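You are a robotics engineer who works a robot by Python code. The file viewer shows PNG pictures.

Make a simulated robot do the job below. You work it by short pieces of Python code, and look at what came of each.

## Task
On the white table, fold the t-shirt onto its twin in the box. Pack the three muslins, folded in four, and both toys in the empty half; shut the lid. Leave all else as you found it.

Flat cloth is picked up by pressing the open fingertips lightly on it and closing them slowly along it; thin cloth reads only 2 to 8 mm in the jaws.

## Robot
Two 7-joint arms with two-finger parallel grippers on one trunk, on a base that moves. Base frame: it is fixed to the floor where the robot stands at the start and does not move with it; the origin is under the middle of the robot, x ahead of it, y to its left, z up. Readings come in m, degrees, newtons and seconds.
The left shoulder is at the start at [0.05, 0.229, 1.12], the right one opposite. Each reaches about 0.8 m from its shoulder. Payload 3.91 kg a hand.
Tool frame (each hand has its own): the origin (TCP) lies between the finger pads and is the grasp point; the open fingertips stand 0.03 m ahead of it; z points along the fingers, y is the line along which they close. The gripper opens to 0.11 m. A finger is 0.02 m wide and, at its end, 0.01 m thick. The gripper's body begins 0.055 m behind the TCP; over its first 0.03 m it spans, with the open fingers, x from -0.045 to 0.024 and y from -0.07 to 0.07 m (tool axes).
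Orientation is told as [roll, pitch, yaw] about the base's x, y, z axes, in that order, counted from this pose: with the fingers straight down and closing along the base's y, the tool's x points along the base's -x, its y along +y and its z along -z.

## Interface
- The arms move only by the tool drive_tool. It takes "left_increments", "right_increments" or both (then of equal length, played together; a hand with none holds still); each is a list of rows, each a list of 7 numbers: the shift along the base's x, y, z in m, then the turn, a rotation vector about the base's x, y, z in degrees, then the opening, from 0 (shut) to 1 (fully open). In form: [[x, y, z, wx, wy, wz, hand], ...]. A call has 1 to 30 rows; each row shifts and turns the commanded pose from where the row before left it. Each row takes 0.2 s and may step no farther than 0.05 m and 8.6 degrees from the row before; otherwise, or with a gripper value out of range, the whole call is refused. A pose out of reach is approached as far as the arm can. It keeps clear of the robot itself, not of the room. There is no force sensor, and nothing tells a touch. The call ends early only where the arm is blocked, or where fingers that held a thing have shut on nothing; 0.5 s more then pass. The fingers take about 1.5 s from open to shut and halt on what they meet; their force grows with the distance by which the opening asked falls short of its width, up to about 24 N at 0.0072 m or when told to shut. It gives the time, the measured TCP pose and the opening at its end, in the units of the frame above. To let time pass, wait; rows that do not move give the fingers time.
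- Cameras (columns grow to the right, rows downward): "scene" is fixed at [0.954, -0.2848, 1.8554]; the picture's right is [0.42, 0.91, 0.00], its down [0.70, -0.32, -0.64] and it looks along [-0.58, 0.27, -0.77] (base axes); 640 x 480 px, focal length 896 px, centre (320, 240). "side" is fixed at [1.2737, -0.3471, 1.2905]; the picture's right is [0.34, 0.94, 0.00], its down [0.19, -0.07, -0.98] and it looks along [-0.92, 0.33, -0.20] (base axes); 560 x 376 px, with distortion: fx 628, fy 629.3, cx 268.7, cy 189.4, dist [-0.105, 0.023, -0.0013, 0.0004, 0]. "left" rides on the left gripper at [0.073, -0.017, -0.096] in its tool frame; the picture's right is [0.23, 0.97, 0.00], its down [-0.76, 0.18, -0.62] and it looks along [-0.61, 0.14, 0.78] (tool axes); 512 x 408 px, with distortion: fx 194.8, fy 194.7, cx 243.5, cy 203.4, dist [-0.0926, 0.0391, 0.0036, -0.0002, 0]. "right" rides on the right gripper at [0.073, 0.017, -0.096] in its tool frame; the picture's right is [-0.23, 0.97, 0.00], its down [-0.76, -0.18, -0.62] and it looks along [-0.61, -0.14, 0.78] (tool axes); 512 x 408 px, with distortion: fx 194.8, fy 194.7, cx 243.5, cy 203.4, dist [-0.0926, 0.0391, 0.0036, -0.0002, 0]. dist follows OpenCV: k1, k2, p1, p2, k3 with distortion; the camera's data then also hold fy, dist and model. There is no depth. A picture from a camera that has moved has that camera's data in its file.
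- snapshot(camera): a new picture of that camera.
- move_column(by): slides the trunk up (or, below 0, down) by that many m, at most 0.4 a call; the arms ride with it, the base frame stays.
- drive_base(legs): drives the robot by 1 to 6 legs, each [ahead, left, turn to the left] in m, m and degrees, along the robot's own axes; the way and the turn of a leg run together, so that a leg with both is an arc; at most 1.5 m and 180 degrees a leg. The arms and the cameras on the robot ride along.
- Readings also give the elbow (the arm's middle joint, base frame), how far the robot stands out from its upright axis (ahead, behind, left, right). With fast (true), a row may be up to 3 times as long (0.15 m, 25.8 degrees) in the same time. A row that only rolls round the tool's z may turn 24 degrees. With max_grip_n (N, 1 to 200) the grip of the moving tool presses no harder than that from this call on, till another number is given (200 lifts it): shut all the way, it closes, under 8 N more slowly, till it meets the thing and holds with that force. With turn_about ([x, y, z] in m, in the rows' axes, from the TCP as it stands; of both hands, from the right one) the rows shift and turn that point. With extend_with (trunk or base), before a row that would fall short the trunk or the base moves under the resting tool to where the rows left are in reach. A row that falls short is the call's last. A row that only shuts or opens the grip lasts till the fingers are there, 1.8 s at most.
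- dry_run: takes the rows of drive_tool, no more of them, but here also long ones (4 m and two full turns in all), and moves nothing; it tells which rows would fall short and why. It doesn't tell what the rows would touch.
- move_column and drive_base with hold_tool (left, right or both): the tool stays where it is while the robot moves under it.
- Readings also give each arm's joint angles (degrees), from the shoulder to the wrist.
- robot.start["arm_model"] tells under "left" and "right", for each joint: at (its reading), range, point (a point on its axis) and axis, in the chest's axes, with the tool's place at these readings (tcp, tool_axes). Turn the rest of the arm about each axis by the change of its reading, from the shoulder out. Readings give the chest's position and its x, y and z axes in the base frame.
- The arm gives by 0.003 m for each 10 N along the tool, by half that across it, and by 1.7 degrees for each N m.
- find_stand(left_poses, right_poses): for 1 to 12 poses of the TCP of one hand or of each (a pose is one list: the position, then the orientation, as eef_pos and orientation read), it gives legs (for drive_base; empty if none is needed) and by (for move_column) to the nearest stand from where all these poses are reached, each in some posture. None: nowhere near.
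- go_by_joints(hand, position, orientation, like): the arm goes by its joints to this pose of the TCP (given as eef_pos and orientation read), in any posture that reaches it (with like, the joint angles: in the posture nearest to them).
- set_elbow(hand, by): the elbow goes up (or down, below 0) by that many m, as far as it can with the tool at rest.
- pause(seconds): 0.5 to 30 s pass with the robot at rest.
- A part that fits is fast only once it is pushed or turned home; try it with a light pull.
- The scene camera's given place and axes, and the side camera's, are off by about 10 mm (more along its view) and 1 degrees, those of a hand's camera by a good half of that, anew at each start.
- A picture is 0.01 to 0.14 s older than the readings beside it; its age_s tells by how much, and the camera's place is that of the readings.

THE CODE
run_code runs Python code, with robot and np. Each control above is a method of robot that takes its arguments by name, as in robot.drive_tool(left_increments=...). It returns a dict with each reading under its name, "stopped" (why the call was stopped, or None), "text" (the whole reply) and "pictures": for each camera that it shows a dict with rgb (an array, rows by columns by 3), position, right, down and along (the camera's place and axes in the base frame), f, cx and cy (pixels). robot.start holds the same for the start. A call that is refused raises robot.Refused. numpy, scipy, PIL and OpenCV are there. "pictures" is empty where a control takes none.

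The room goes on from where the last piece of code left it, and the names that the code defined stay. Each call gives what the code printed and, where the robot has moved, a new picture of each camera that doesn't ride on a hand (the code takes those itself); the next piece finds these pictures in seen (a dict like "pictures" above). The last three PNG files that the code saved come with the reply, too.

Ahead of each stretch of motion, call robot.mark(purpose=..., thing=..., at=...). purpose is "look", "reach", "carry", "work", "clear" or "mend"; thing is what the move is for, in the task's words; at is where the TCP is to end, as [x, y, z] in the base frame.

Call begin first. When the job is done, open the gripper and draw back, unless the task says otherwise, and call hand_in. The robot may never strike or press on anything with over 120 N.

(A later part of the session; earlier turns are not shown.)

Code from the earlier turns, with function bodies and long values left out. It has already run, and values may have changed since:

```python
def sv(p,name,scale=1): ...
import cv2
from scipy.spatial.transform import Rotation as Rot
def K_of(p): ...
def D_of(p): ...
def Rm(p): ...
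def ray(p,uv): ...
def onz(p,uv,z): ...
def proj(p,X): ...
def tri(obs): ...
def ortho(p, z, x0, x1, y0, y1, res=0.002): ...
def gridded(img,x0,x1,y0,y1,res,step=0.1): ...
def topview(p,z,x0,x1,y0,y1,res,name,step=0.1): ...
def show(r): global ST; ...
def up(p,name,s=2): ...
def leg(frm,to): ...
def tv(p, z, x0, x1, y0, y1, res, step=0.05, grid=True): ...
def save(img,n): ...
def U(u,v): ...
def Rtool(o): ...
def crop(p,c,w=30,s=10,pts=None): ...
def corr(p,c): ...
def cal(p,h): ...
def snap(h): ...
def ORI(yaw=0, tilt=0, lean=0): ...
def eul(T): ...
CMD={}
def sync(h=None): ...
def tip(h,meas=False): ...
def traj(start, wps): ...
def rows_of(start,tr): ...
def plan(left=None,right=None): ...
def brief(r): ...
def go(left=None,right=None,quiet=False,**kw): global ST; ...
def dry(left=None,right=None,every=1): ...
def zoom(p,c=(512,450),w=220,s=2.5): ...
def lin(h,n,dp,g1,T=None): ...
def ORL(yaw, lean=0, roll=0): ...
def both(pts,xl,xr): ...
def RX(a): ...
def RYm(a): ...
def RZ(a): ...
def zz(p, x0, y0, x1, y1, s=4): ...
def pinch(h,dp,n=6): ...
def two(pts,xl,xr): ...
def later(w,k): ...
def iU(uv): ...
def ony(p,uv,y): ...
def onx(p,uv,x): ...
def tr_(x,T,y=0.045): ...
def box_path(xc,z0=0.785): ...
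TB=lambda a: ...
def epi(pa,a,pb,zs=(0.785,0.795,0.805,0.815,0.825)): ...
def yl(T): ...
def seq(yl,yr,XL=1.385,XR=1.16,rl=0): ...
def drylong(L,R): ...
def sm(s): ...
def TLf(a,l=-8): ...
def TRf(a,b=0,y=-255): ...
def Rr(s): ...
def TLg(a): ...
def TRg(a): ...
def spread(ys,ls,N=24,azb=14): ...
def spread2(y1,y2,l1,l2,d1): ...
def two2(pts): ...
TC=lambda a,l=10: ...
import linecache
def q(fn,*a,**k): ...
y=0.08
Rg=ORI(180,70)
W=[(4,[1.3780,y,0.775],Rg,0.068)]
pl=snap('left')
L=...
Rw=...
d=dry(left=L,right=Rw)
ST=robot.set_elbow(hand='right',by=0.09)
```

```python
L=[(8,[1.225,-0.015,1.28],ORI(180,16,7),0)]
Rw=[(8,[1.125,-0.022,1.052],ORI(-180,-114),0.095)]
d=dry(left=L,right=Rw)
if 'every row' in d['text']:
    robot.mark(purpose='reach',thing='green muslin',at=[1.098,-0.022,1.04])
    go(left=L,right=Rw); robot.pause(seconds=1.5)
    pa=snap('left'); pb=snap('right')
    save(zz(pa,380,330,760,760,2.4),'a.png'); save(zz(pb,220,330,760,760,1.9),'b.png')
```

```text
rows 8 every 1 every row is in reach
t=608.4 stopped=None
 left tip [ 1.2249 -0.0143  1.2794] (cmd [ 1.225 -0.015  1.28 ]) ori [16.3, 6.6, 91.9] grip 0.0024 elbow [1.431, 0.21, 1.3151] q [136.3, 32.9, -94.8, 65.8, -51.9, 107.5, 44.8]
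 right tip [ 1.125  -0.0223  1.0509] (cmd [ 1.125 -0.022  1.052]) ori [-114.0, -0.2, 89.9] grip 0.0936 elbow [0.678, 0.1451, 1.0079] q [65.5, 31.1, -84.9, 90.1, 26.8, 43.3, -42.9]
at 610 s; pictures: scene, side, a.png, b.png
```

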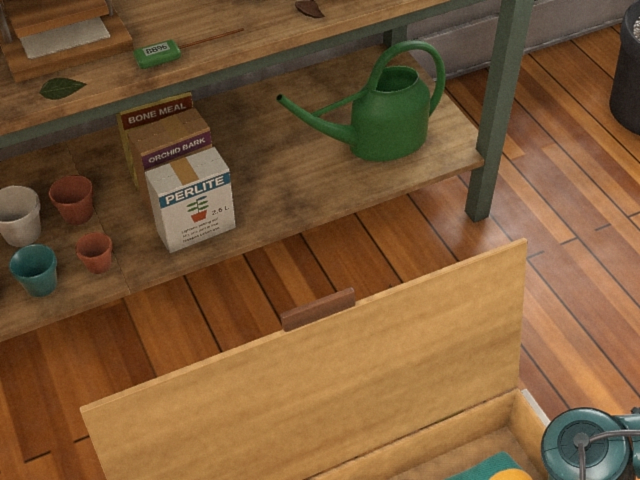

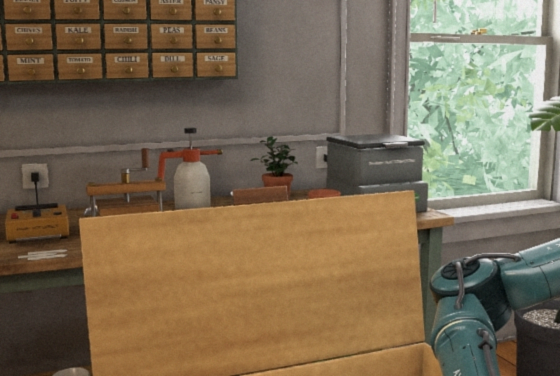

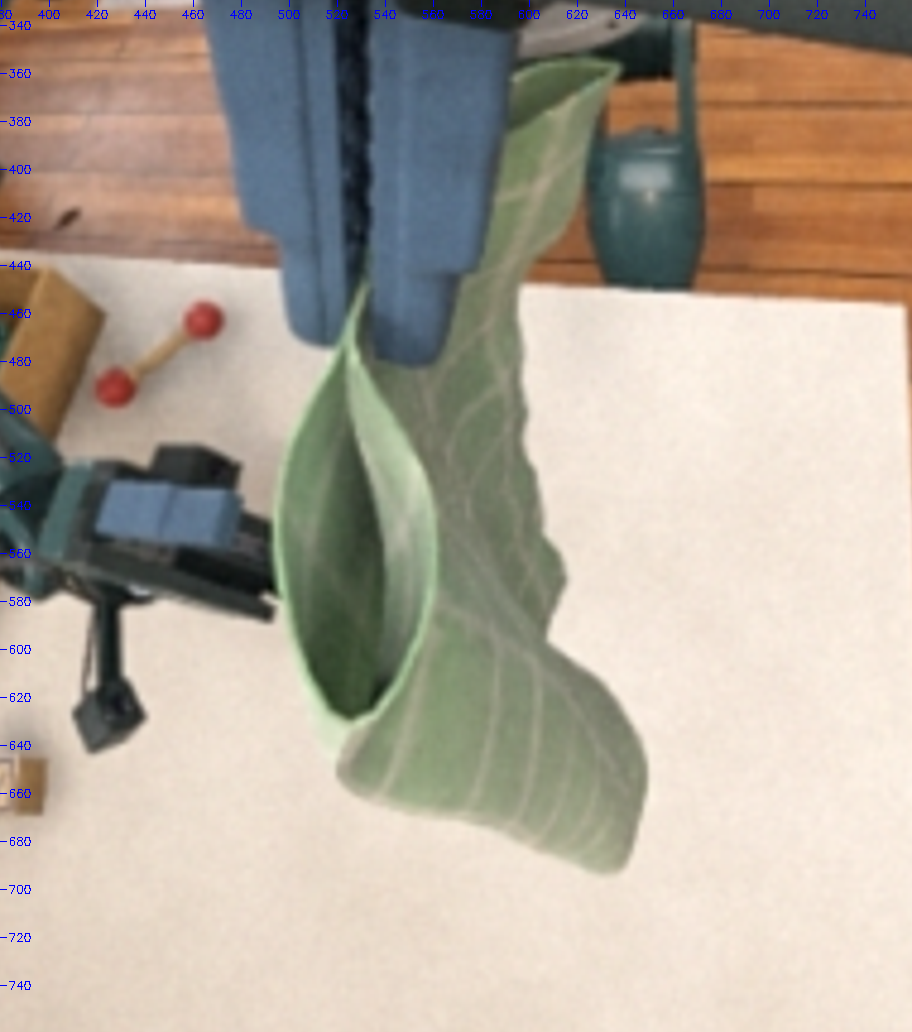

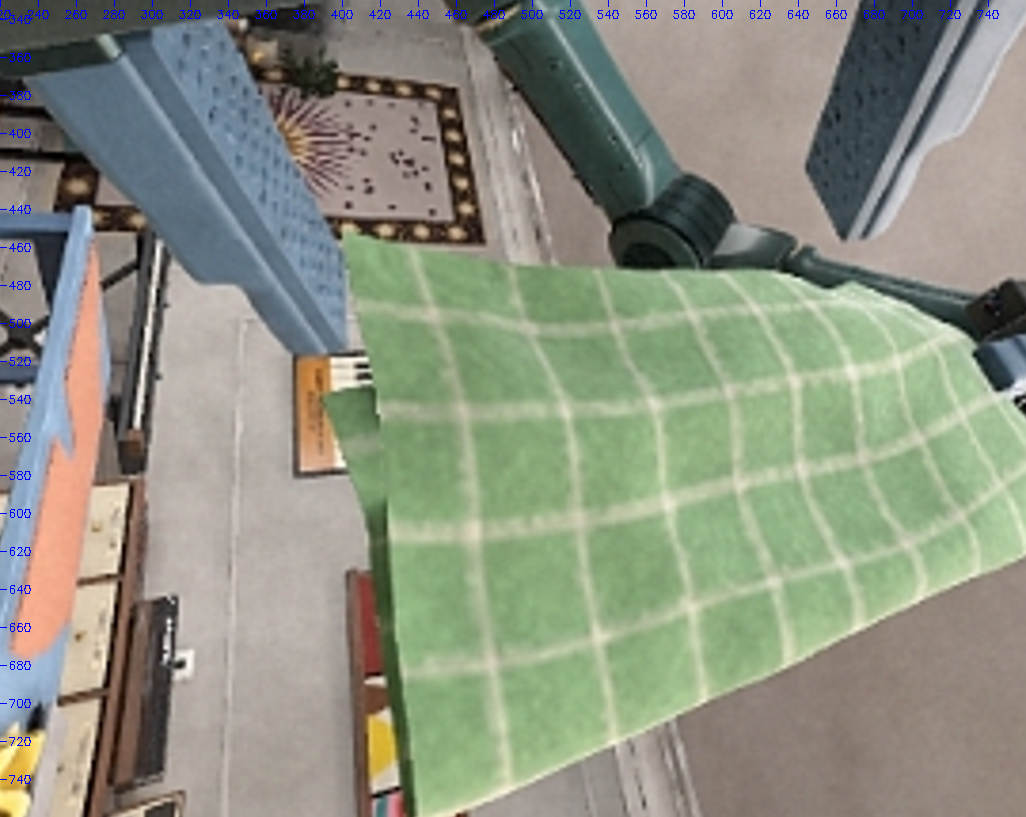

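```python
from scipy.optimize import least_squares
G={(0,0):(447,496),(1,0):(499,503),(2,0):(546,501),(0,1):(465,546),(1,1):(517,545),(2,1):(565,543),(0,2):(471,611),(1,2):(525,604),(2,2):(571,594),(0,3):(479,679),(1,3):(535,666),(2,3):(583,650)}
rays=[ray(pb,U(*v)) for v in G.values()]
keys=list(G.keys()); s=0.0315
def resid(p):
    Rm=Rot.from_rotvec(p[3:6]).as_matrix(); out=[]
    for (i,j),(o,dd) in zip(keys,rays):
        X=p[:3]+Rm@np.array([0,-j*s,i*s]); v=X-o; out+=list(np.cross(v,dd)/np.linalg.norm(v))
    return np.array(out)
r=least_squares(resid,[1.21,0.03,1.04,0,0,0]); p=r.x; Rm=Rot.from_rotvec(p[3:6]).as_matrix()
print(p[:3].round(4),np.degrees(p[3:6]).round(1),np.abs(r.fun).max()*390)
n=Rm[:,0]
def onp(uv,off=0):
    o,dd=ray(pb,U(*uv)); return o+dd*((p[:3]+off*n-o)@n)/(dd@n)
for nm,uv in [('hem corner',(400,455)),('mid',(423,608)),('fold',(437,760))]: print(nm,onp(uv).round(4), np.round(iU(proj(pa,onp(uv))[0]),0))
for off in (0.01,0.02,0.03,0.04): X=onp((392,537),off); print('back corner',off,X.round(4),np.round(iU(proj(pa,X)[0]),0))
print(tri([(pa,U(635,693)),(pb,U(437,762))]),tri([(pa,U(615,570)),(pb,U(392,537))]))
```

```text
[1.226  0.0137 1.053 ] [-0.1  2.4  0.7] 6.647438791818952
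Traceback (most recent call last):
  File "code245", line 15, in <module>
    for nm,uv in [('hem corner',(400,455)),('mid',(423,608)),('fold',(437,760))]: print(nm,onp(uv).round(4), np.round(iU(proj(pa,onp(uv))[0]),0))
                                                                                           ~~~^^^^
  File "code245", line 14, in onp
    o,dd=ray(pb,U(*uv)); return o+dd*((p[:3]+off*n-o)@n)/(dd@n)
         ~~~^^^^^^^^^^^
  File "code2", line 13, in ray
    d=Rm(p)@np.array([n[0],n[1],1.]); return np.array(p['position'],float),d/np.linalg.norm(d)
      ~~^^^
TypeError: 'numpy.ndarray' object is not callable
at 610 s; pictures: none, as the robot has not moved
```

```python
src=''.join(linecache.getlines('code2'))
line=[l for l in src.splitlines() if l.startswith('def Rm')][0]; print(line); Rfit=Rm; exec(line)
import types
deps=set()
for nm in 'go dry plan traj rows_of tv ortho onz onx ony ray proj tri ORI ORL RX RZ RYm tip sync brief snap up zz save U iU drylong lin two2 TLg TRg'.split():
    fn=globals()[nm]
    def names(c):
        out=set(c.co_names)
        for k_ in c.co_consts:
            if isinstance(k_,types.CodeType): out|=names(k_)
        return out
    deps|={x for x in names(fn.__code__) if x in globals()}
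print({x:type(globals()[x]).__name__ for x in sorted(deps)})
def onp(uv,off=0):
    o,dd=ray(pb,U(*uv)); return o+dd*((p[:3]+off*n-o)@n)/(dd@n)
for nm,uv in [('hem corner',(400,455)),('mid',(423,608)),('fold',(437,760))]: print(nm,onp(uv).round(4), np.round(iU(proj(pa,onp(uv))[0]),0))
for off in (0.01,0.02,0.03,0.04): X=onp((392,537),off); print('back corner',off,X.round(4),np.round(iU(proj(pa,X)[0]),0))
print(tri([(pa,U(635,693)),(pb,U(437,762))]),tri([(pa,U(615,570)),(pb,U(392,537))]))
```

```text
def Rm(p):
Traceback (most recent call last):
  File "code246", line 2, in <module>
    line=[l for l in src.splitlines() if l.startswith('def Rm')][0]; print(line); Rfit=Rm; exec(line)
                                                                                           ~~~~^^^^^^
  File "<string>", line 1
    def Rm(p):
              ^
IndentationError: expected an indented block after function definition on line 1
at 610 s; pictures: none, as the robot has not moved
```

```python
import ast,types
tree=ast.parse(src)
node=[x for x in tree.body if isinstance(x,ast.FunctionDef) and x.name=='Rm'][0]
code_=ast.get_source_segment(src,node); print(code_); exec(code_)
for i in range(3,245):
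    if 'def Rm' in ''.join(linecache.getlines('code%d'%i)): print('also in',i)
deps=set()
def names(c):
    out=set(c.co_names)
    for k_ in c.co_consts:
        if isinstance(k_,types.CodeType): out|=names(k_)
    return out
for nm in 'go dry plan traj rows_of tv ortho onz onx ony ray proj tri ORI ORL RX RZ RYm tip sync brief snap up zz save U iU drylong lin two2 TLg TRg'.split():
    deps|={x for x in names(globals()[nm].__code__) if x in globals()}
print({x:type(globals()[x]).__name__ for x in sorted(deps)})
def onp(uv,off=0):
    o,dd=ray(pb,U(*uv)); return o+dd*((p[:3]+off*n-o)@n)/(dd@n)
for nm,uv in [('hem corner',(400,455)),('mid',(423,608)),('fold',(437,760))]: print(nm,onp(uv).round(4), np.round(iU(proj(pa,onp(uv))[0]),0))
for off in (0.01,0.02,0.03,0.04): X=onp((392,537),off); print('back corner',off,X.round(4),np.round(iU(proj(pa,X)[0]),0))
print(tri([(pa,U(635,693)),(pb,U(437,762))]),tri([(pa,U(615,570)),(pb,U(392,537))]))
```

```text
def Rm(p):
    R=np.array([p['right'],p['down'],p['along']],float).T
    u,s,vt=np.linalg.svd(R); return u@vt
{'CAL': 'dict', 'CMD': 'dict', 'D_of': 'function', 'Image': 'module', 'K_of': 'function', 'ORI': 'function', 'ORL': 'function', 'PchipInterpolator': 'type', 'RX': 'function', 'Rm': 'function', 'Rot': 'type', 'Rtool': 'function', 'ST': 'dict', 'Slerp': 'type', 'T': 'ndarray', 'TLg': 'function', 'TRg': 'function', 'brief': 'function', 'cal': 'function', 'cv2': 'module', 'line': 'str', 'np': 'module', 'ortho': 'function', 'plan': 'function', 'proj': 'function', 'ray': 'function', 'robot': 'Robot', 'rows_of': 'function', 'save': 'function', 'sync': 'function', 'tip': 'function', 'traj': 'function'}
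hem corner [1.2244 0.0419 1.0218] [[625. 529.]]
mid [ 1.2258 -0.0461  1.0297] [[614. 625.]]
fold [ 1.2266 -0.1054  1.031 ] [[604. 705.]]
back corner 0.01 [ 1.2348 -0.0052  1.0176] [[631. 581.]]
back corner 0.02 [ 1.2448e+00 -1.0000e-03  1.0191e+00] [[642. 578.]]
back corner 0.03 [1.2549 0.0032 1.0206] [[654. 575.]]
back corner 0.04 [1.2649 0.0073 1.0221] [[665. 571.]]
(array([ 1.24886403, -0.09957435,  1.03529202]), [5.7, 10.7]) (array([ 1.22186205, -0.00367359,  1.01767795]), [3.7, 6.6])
at 610 s; pictures: none, as the robot has not moved
```

```python
for uv in [(635,693),(645,675),(650,650),(643,630),(625,610),(607,595),(615,570),(605,553)]:
    print(uv,onz(pa,U(*uv),1.026).round(3))
t0=tip('right',True); Tm=Rtool(ST['right_orientation'])
up_tip=t0+Tm[:,1]*0.0468*np.sign(Tm[2,1]); lo_tip=t0-Tm[:,1]*0.0468*np.sign(Tm[2,1])
print('upper',up_tip.round(4),np.round(iU(proj(pa,up_tip)[0]),0),'seen at', onz(pa,U(477,546),up_tip[2]+0.009).round(4))
print('lower',lo_tip.round(4),np.round(iU(proj(pa,lo_tip)[0]),0))
```

```text
(635, 693) [ 1.249 -0.092  1.026]
(645, 675) [ 1.255 -0.078  1.026]
(650, 650) [ 1.257 -0.059  1.026]
(643, 630) [ 1.25  -0.045  1.026]
(625, 610) [ 1.233 -0.032  1.026]
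(607, 595) [ 1.216 -0.022  1.026]
(615, 570) [1.220e+00 1.000e-03 1.026e+00]
(605, 553) [1.209 0.015 1.026]
upper [ 1.106  -0.0224  1.0937] [[469. 557.]] seen at [ 1.1149 -0.0138  1.1027]
lower [ 1.144  -0.0222  1.0081] [[539. 585.]]
at 610 s; pictures: none, as the robot has not moved
```

```python
Rw=[(4,[1.18,-0.052,1.052],ORI(-180,-121),0.11),(9,[1.238,-0.057,1.054],ORI(-180,-125),0.11)]
d=dry(right=Rw)
if 'every row' in d['text']:
    robot.mark(purpose='reach',thing='green muslin',at=[1.213,-0.057,1.037])
    go(right=Rw); robot.pause(seconds=0.5)
    pa=snap('left'); pb=snap('right')
    save(zz(pa,380,330,760,760,2.4),'a.png'); up(pb,'b.png')
```

```text
rows 9 every 1 every row is in reach
t=612.1 stopped=None
 left tip [ 1.2247 -0.0143  1.2794] (cmd [ 1.225 -0.015  1.28 ]) ori [16.4, 6.6, 91.9] grip 0.0024 elbow [1.4318, 0.21, 1.3161] q [136.2, 33.1, -94.8, 66.1, -51.9, 107.4, 44.9]
 right tip [ 1.2382 -0.0571  1.0533] (cmd [ 1.238 -0.057  1.054]) ori [-124.7, -0.1, 90.0] grip 0.1096 elbow [0.8198, 0.121, 0.978] q [62.0, 3.8, -81.0, 60.4, 27.7, 53.1, -46.7]
at 613 s; pictures: scene, side, a.png, b.png
```

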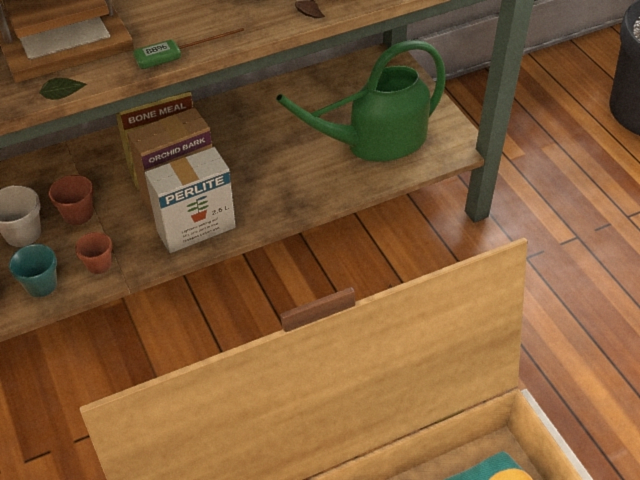

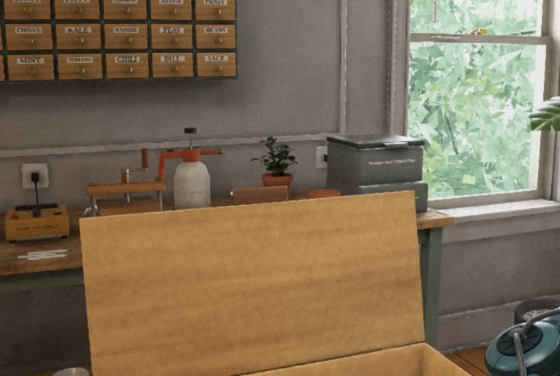

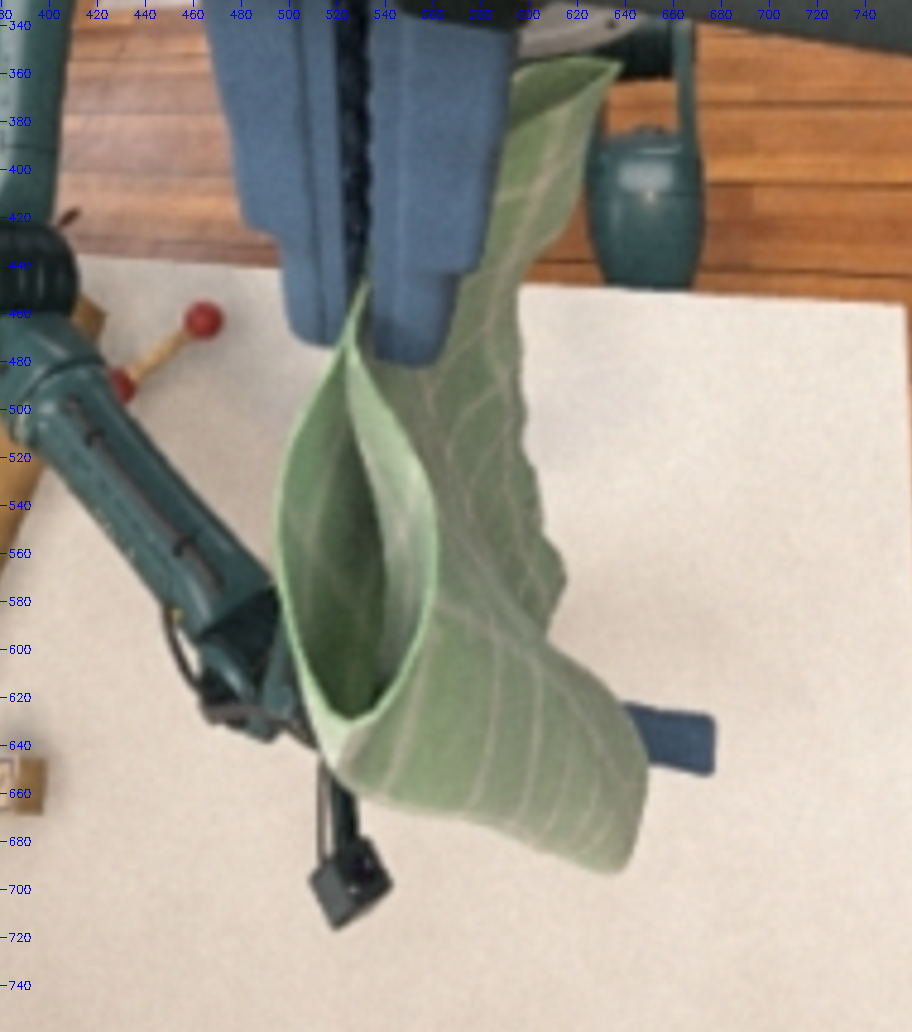

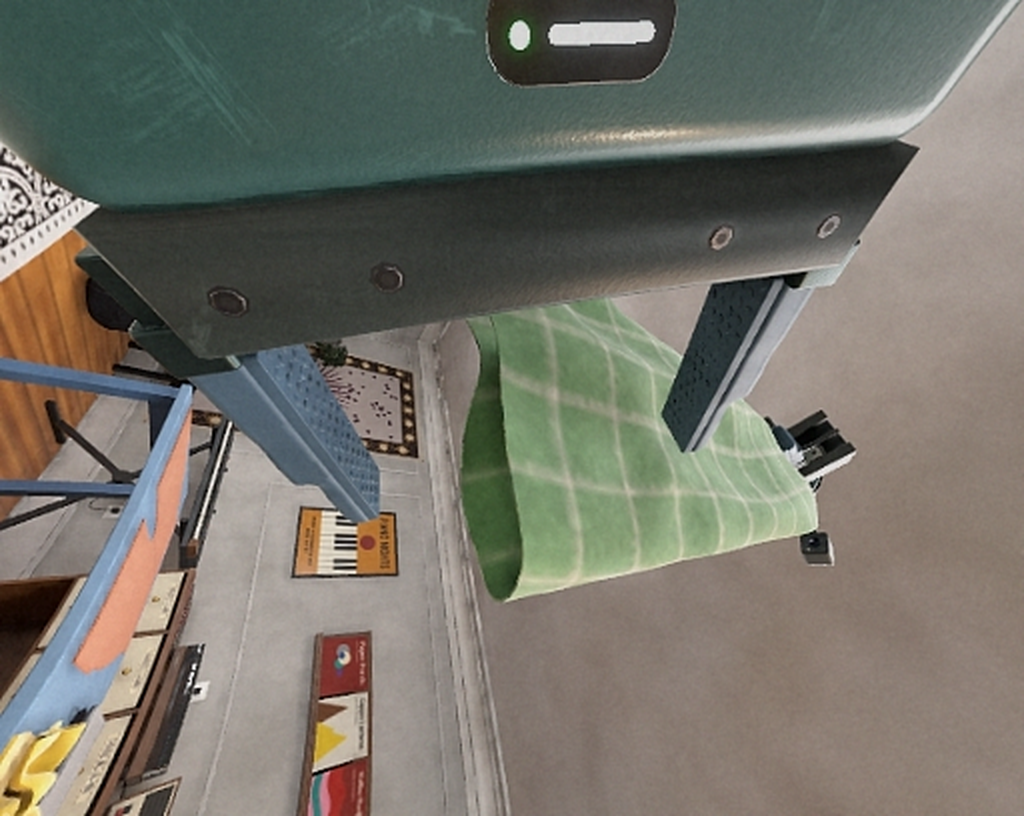

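```python
t0=tip('right',True); Tm=Rtool(ST['right_orientation'])
for nm,uvs in [('front',[(499,360),(503,410),(510,460),(519,510),(522,560)]),('back',[(480,370),(468,420),(463,460),(466,500),(480,560)]),('lower tip',[(378,470),(378,515)]),('upper tip',[(663,415),(684,450)])]:
    for uv in uvs:
        X=ony(pb,U(*uv),-0.057); print(nm,uv,X.round(3),(Tm.T@(X-t0)).round(3))
print(tri([(pa,U(635,693)),(pb,U(505,600))]))
```

```text
front (499, 360) [ 1.203 -0.057  1.018] [-0.     0.009 -0.049]
front (503, 410) [ 1.221 -0.057  1.03 ] [-0.     0.01  -0.028]
front (510, 460) [ 1.245 -0.057  1.047] [-0.     0.009  0.002]
front (519, 510) [ 1.281 -0.057  1.075] [-0.     0.007  0.048]
front (522, 560) [ 1.344 -0.057  1.118] [-0.     0.007  0.124]
back (480, 370) [ 1.208 -0.057  1.015] [-0.     0.015 -0.046]
back (468, 420) [ 1.228 -0.057  1.022] [-0.     0.02  -0.026]
back (463, 460) [ 1.249 -0.057  1.03 ] [-0.     0.025 -0.004]
back (466, 500) [ 1.276 -0.057  1.045] [-0.     0.028  0.027]
back (480, 560) [ 1.343 -0.057  1.088] [-0.     0.031  0.106]
lower tip (378, 470) [ 1.262 -0.057  1.005] [-0.     0.053 -0.008]
lower tip (378, 515) [ 1.294 -0.057  1.015] [-0.     0.063  0.024]
upper tip (663, 415) [ 1.204 -0.057  1.089] [-0.    -0.049 -0.008]
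upper tip (684, 450) [ 1.219 -0.057  1.123] [-0.    -0.069  0.024]
(array([ 1.25113977, -0.09748939,  1.03913428]), [4.6, 10.5])
at 613 s; pictures: none, as the robot has not moved
```

```python
Tg=ORI(-180,-125); ud=np.array([-np.sin(np.radians(35)),0,np.cos(np.radians(35))])
Rw=[(4,np.array([1.273,-0.057,1.052])+ud*0.055,Tg,0.11)]
for i in range(1,9):
    o=0.11*(1-i/8); lo=np.array([1.273-0.005*i/8,-0.057,1.052+0.005*i/8])
    Rw.append((4+i,lo+ud*o/2,Tg,o))
Rw.append((14,np.array([1.2675,-0.057,1.0578]),Tg,0))
d=dry(right=Rw)
if 'every row' in d['text']:
    go(right=Rw)
    pa=snap('left'); pb=snap('right')
    save(zz(pa,440,330,760,760,2.4),'a.png'); save(zz(pb,400,280,860,680,2.2),'b.png')
```

```text
rows 14 every 1 every row is in reach
t=615.7 stopped=None
 left tip [ 1.2249 -0.0144  1.2788] (cmd [ 1.225 -0.015  1.28 ]) ori [16.3, 6.5, 91.9] grip 0.0024 elbow [1.4319, 0.2091, 1.3151] q [136.1, 33.1, -94.9, 66.1, -51.9, 107.4, 44.9]
 right tip [ 1.2676 -0.0565  1.0578] (cmd [ 1.2675 -0.057   1.0578]) ori [-125.0, 0.0, 90.1] grip 0.0024 elbow [0.8501, 0.1202, 0.9832] q [62.9, -1.6, -81.4, 55.1, 28.4, 53.4, -47.3]
at 616 s; pictures: scene, side, a.png, b.png
```

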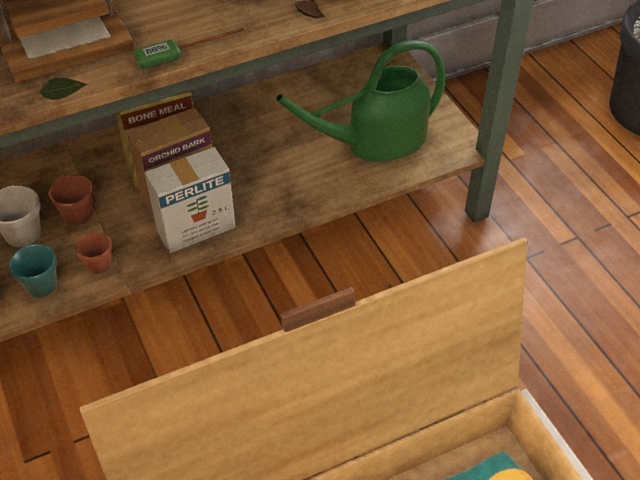

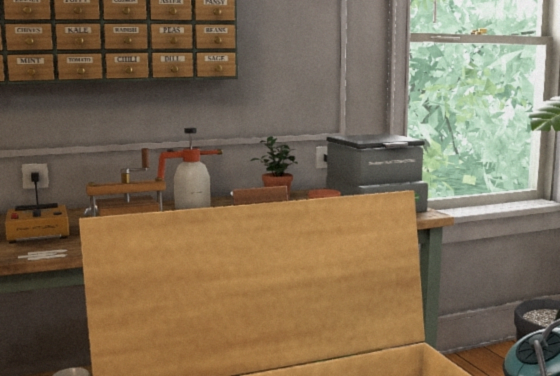

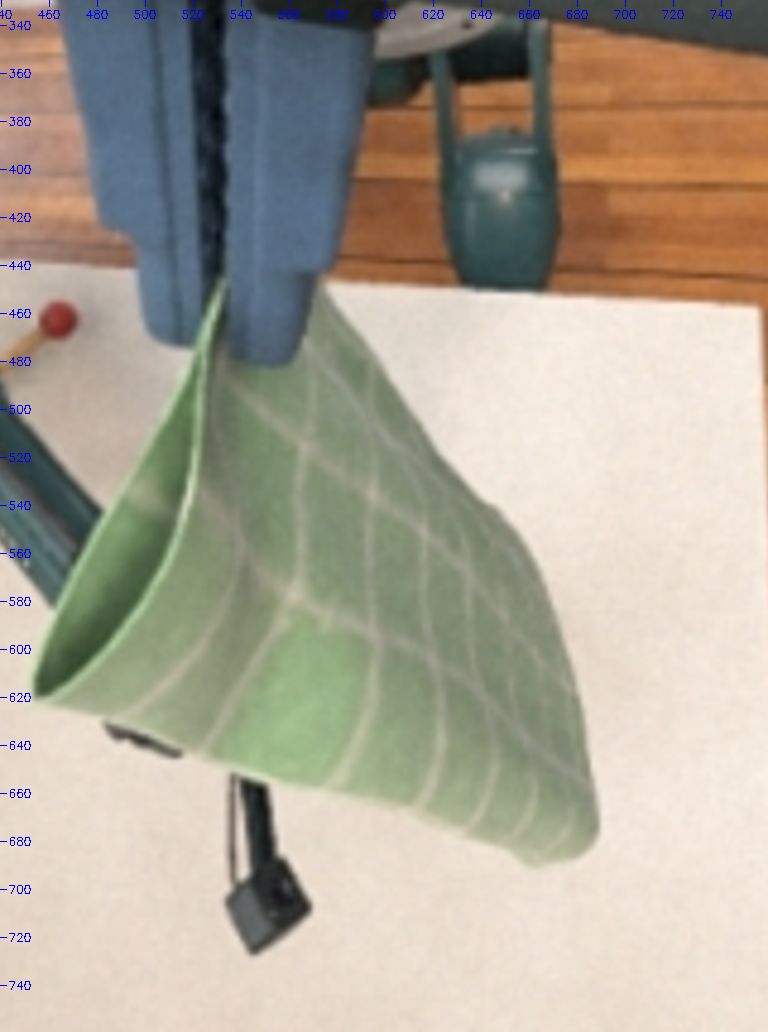

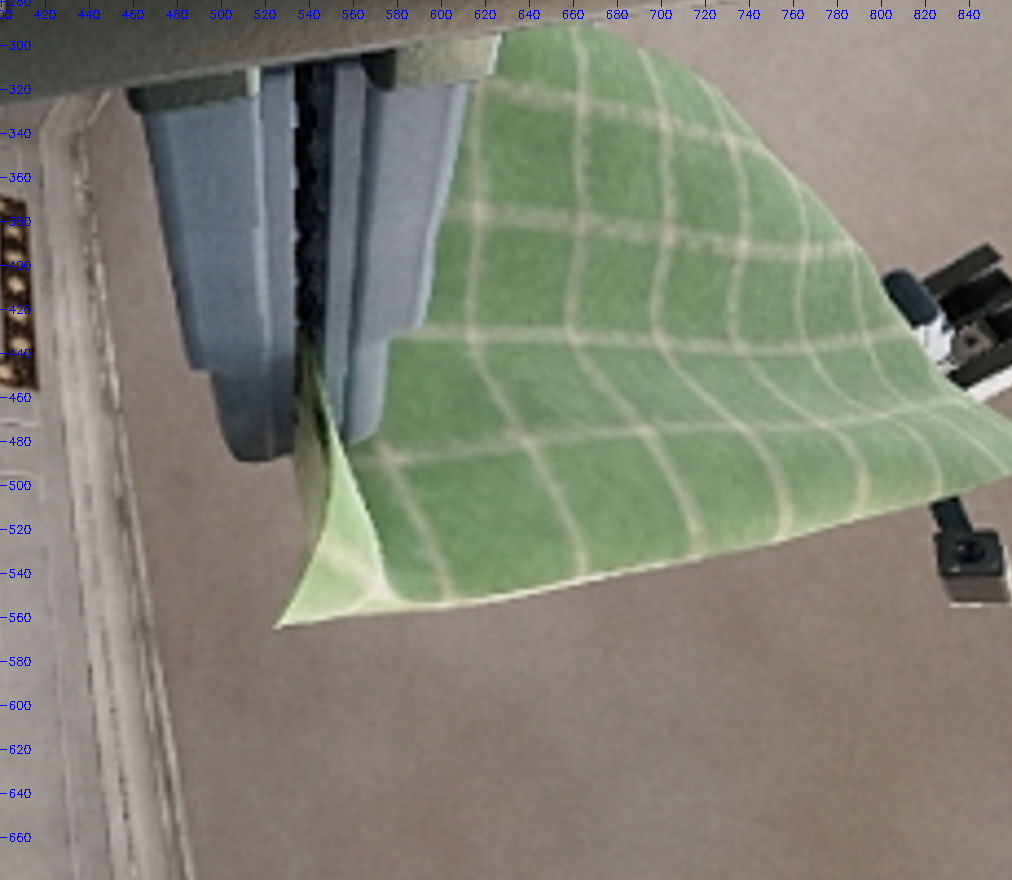

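```python
Rw=[(6,[1.215,-0.052,1.09],ORI(-180,-95),0),(12,[1.155,-0.05,1.135],ORI(-180,-62),0),(17,[1.115,-0.05,1.16],ORI(-180,-35),0),(24,[1.02,-0.06,1.17],ORI(-160,-10,10),0)]
L=[(6,[1.32,-0.025,1.25],ORI(180,35,5),0),(12,[1.355,-0.03,1.14],ORI(180,60,2),0),(15,[1.325,-0.03,1.075],ORI(180,68),0),(18,[1.31,-0.03,1.045],ORI(180,68),0.025),(24,[1.42,-0.03,1.0],ORI(172,42),0.05)]
d=dry(left=L,right=Rw)
tr,rows=plan(L,Rw)
print([round(float(np.linalg.norm((a[0]+0.03*a[1][:,2])-(b[0]+0.03*b[1][:,2]))),3) for a,b in zip(tr['left'],tr['right'])])
if 'every row' in d['text']:
    robot.mark(purpose='carry',thing='green muslin',at=[1.015,-0.055,1.2])
    go(left=L,right=Rw); robot.pause(seconds=0.5)
    pa=snap('left'); pb=snap('right')
    up(pa,'l.png'); up(pb,'r.png')
```

```text
rows 24 every 1 every row is in reach
[0.224, 0.215, 0.205, 0.198, 0.195, 0.193, 0.19, 0.186, 0.185, 0.187, 0.193, 0.201, 0.204, 0.205, 0.209, 0.216, 0.225, 0.239, 0.263, 0.298, 0.339, 0.379, 0.413, 0.436]
t=622.0 stopped=None
 left tip [ 1.4202 -0.0289  0.9994] (cmd [ 1.42 -0.03  1.  ]) ori [41.5, 5.5, 83.9] grip 0.0496 elbow [1.561, 0.2711, 1.141] q [100.1, 69.1, -96.3, 72.1, -45.8, 91.1, -3.4]
 right tip [ 1.0198 -0.0604  1.1695] (cmd [ 1.02 -0.06  1.17]) ori [-6.1, 12.6, 108.1] grip 0.0024 elbow [0.7819, 0.2008, 1.3589] q [142.6, 10.2, -126.0, 70.9, -35.0, 77.5, 25.4]
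at 623 s; pictures: scene, side, l.png, r.png
```

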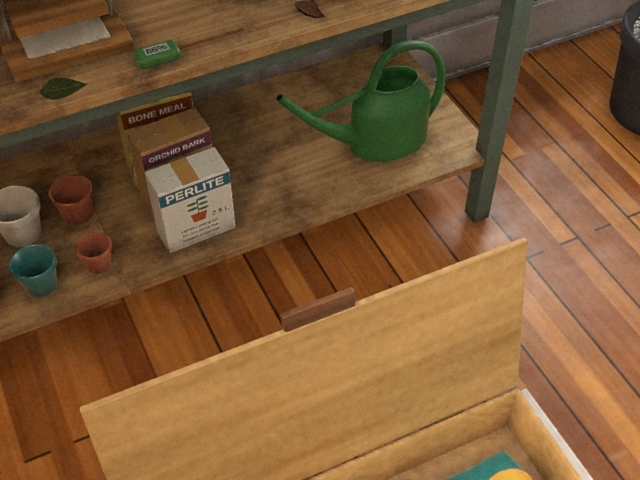

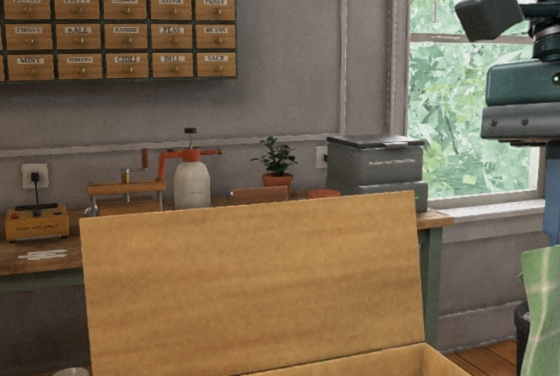

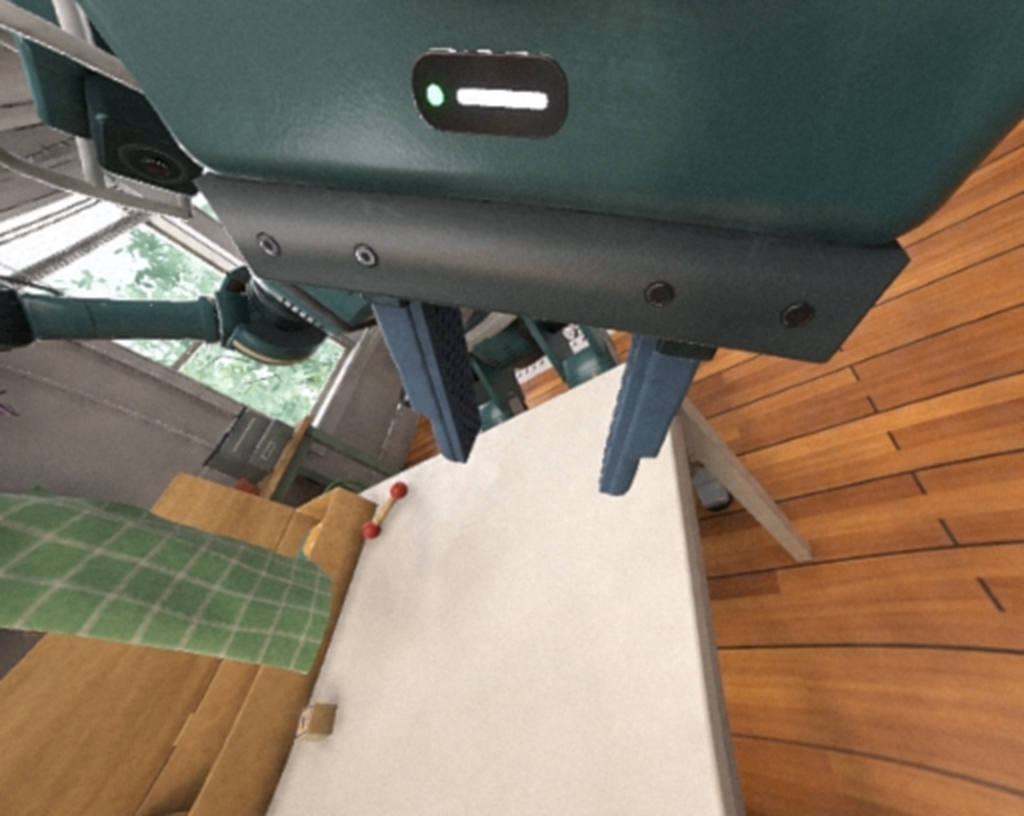

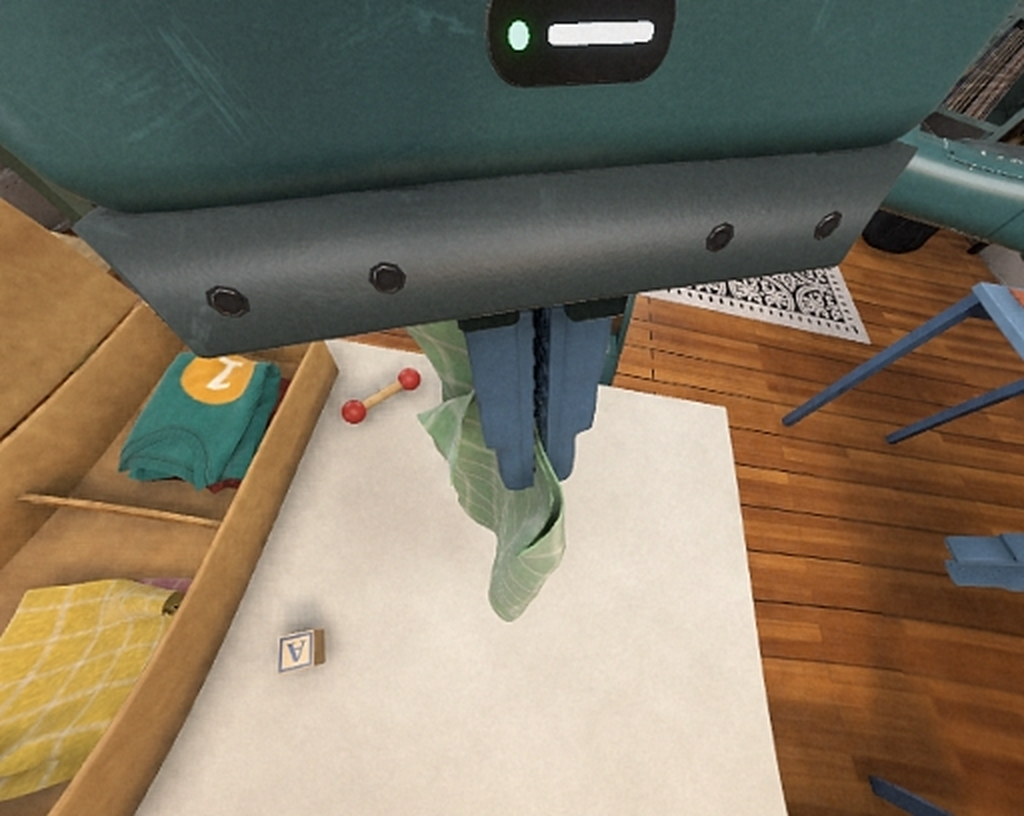

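```python
Rw=[(7,[0.85,-0.07,1.18],ORI(-122,3,13),0),(16,[0.645,-0.085,1.15],TC(12,9),0)]
d=dry(right=Rw)
if 'every row' in d['text']:
    robot.mark(purpose='carry',thing='green muslin',at=[0.65,-0.079,1.179])
    go(right=Rw); robot.pause(seconds=1.0)
    pb=snap('right'); ps=snap('side'); pc=snap('scene')
    up(pb,'r.png'); save(tv(pb,0.80,0.48,0.78,-0.34,0.05,0.0006),'t.png')
```

```text
rows 16 every 1 every row is in reach
t=628.2 stopped=None
 left tip [ 1.4198 -0.0289  0.9998] (cmd [ 1.42 -0.03  1.  ]) ori [41.6, 5.5, 83.9] grip 0.0496 elbow [1.561, 0.2711, 1.141] q [100.1, 69.1, -96.3, 72.1, -45.7, 91.1, -3.4]
 right tip [ 0.644  -0.0842  1.1485] (cmd [ 0.645 -0.085  1.15 ]) ori [12.0, -8.9, 177.9] grip 0.0024 elbow [0.606, 0.2409, 1.2819] q [138.8, 47.0, -124.8, 71.6, -74.0, 95.0, -72.7]
at 630 s; pictures: scene, side, r.png, t.png
```

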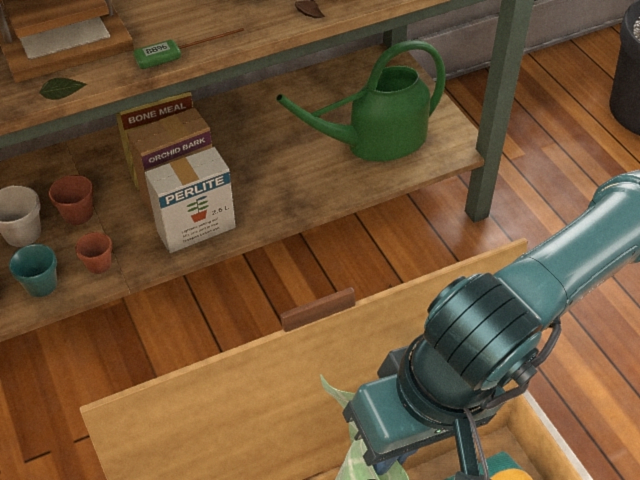

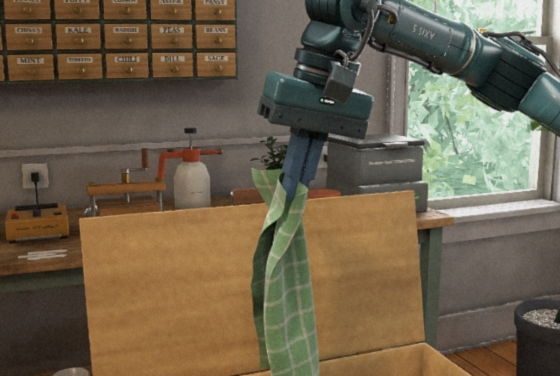

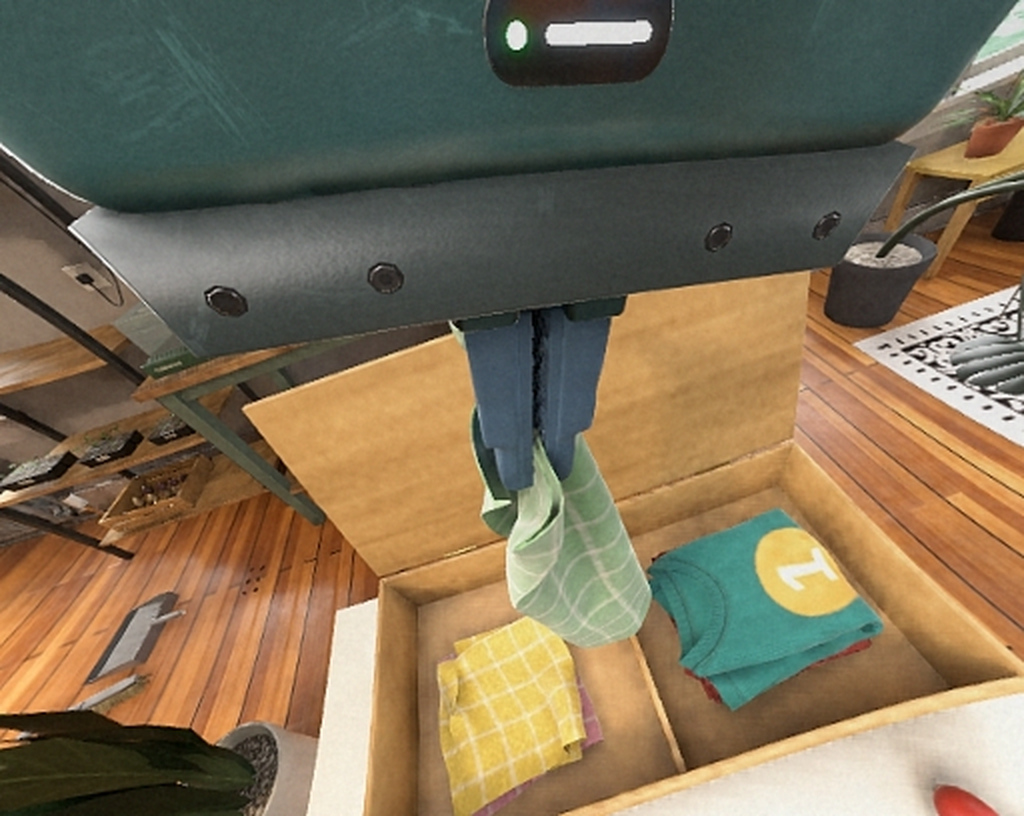

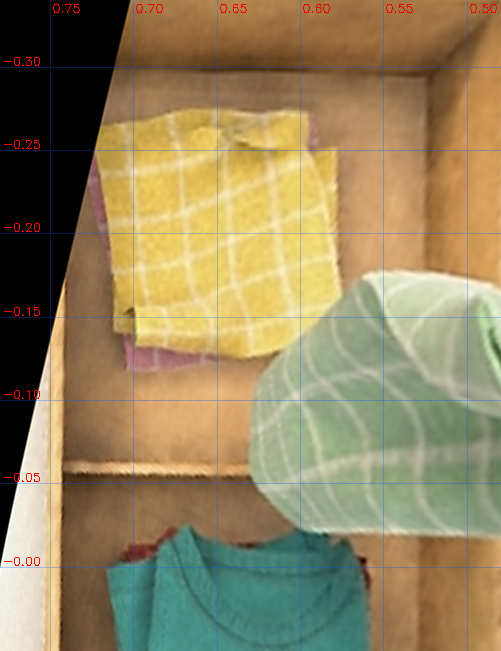

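```python
save(zz(pb,450,390,680,670,3.6),'a.png')
save(cv2.resize(ps['rgb'][150:376,220:350],None,fx=4.5,fy=4.5,interpolation=cv2.INTER_CUBIC),'s.png')
for uv in [(515,605),(545,625),(590,647),(638,635),(650,600),(483,515)]:
    print(uv,[np.round(onz(pb,U(*uv),z),3).tolist() for z in (0.885,0.92,1.0,1.08)])
```

```text
(515, 605) [[0.592, -0.156, 0.885], [0.606, -0.149, 0.92], [0.636, -0.133, 1.0], [0.667, -0.116, 1.08]]
(545, 625) [[0.618, -0.133, 0.885], [0.629, -0.128, 0.92], [0.654, -0.116, 1.0], [0.679, -0.105, 1.08]]
(590, 647) [[0.648, -0.1, 0.885], [0.656, -0.098, 0.92], [0.675, -0.094, 1.0], [0.693, -0.089, 1.08]]
(638, 635) [[0.651, -0.058, 0.885], [0.659, -0.06, 0.92], [0.677, -0.065, 1.0], [0.695, -0.069, 1.08]]
(650, 600) [[0.628, -0.036, 0.885], [0.638, -0.04, 0.92], [0.661, -0.05, 1.0], [0.684, -0.059, 1.08]]
(483, 515) [[0.484, -0.171, 0.885], [0.507, -0.163, 0.92], [0.561, -0.143, 1.0], [0.615, -0.124, 1.08]]
at 630 s; pictures: a.png, s.png
```

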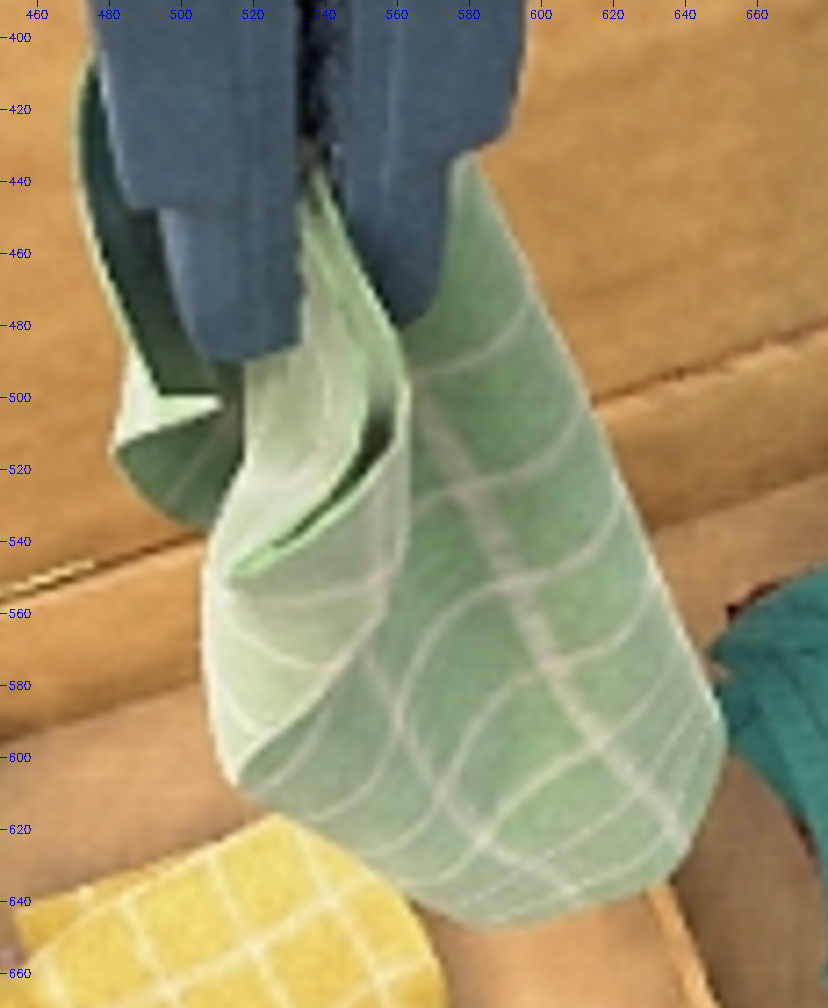

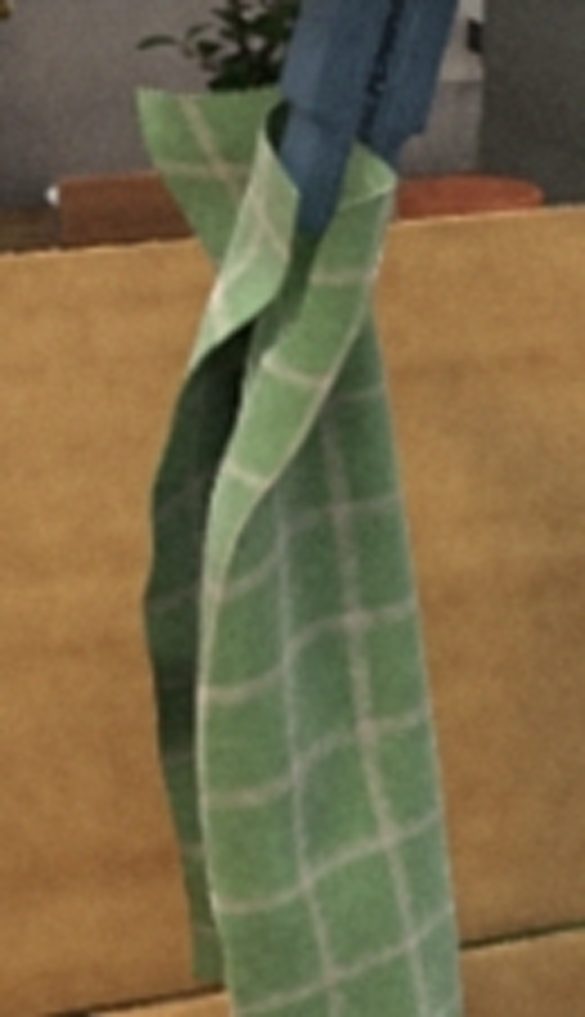

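```python
Rw=[(7,[0.638,-0.095,1.095],TC(40,9),0)]
d=dry(right=Rw)
if 'every row' in d['text']:
    robot.mark(purpose='carry',thing='green muslin',at=[0.642,-0.076,1.118])
    go(right=Rw); robot.pause(seconds=1.0)
    pb=snap('right'); ps=snap('side')
    up(pb,'r.png'); save(cv2.resize(ps['rgb'][176:376,220:370],None,fx=4.5,fy=4.5,interpolation=cv2.INTER_CUBIC),'s.png')
```

```text
rows 7 every 1 every row is in reach
t=632.1 stopped=None
 left tip [ 1.4198 -0.029   0.9997] (cmd [ 1.42 -0.03  1.  ]) ori [41.6, 5.5, 83.9] grip 0.0496 elbow [1.5609, 0.2712, 1.1421] q [100.1, 69.1, -96.3, 72.1, -45.7, 91.1, -3.4]
 right tip [ 0.6369 -0.0948  1.094 ] (cmd [ 0.638 -0.095  1.095]) ori [40.3, -6.6, 174.1] grip 0.0024 elbow [0.5351, 0.3068, 1.2029] q [137.0, 70.3, -120.9, 103.9, -101.5, 71.1, -53.0]
at 634 s; pictures: scene, side, r.png, s.png
```

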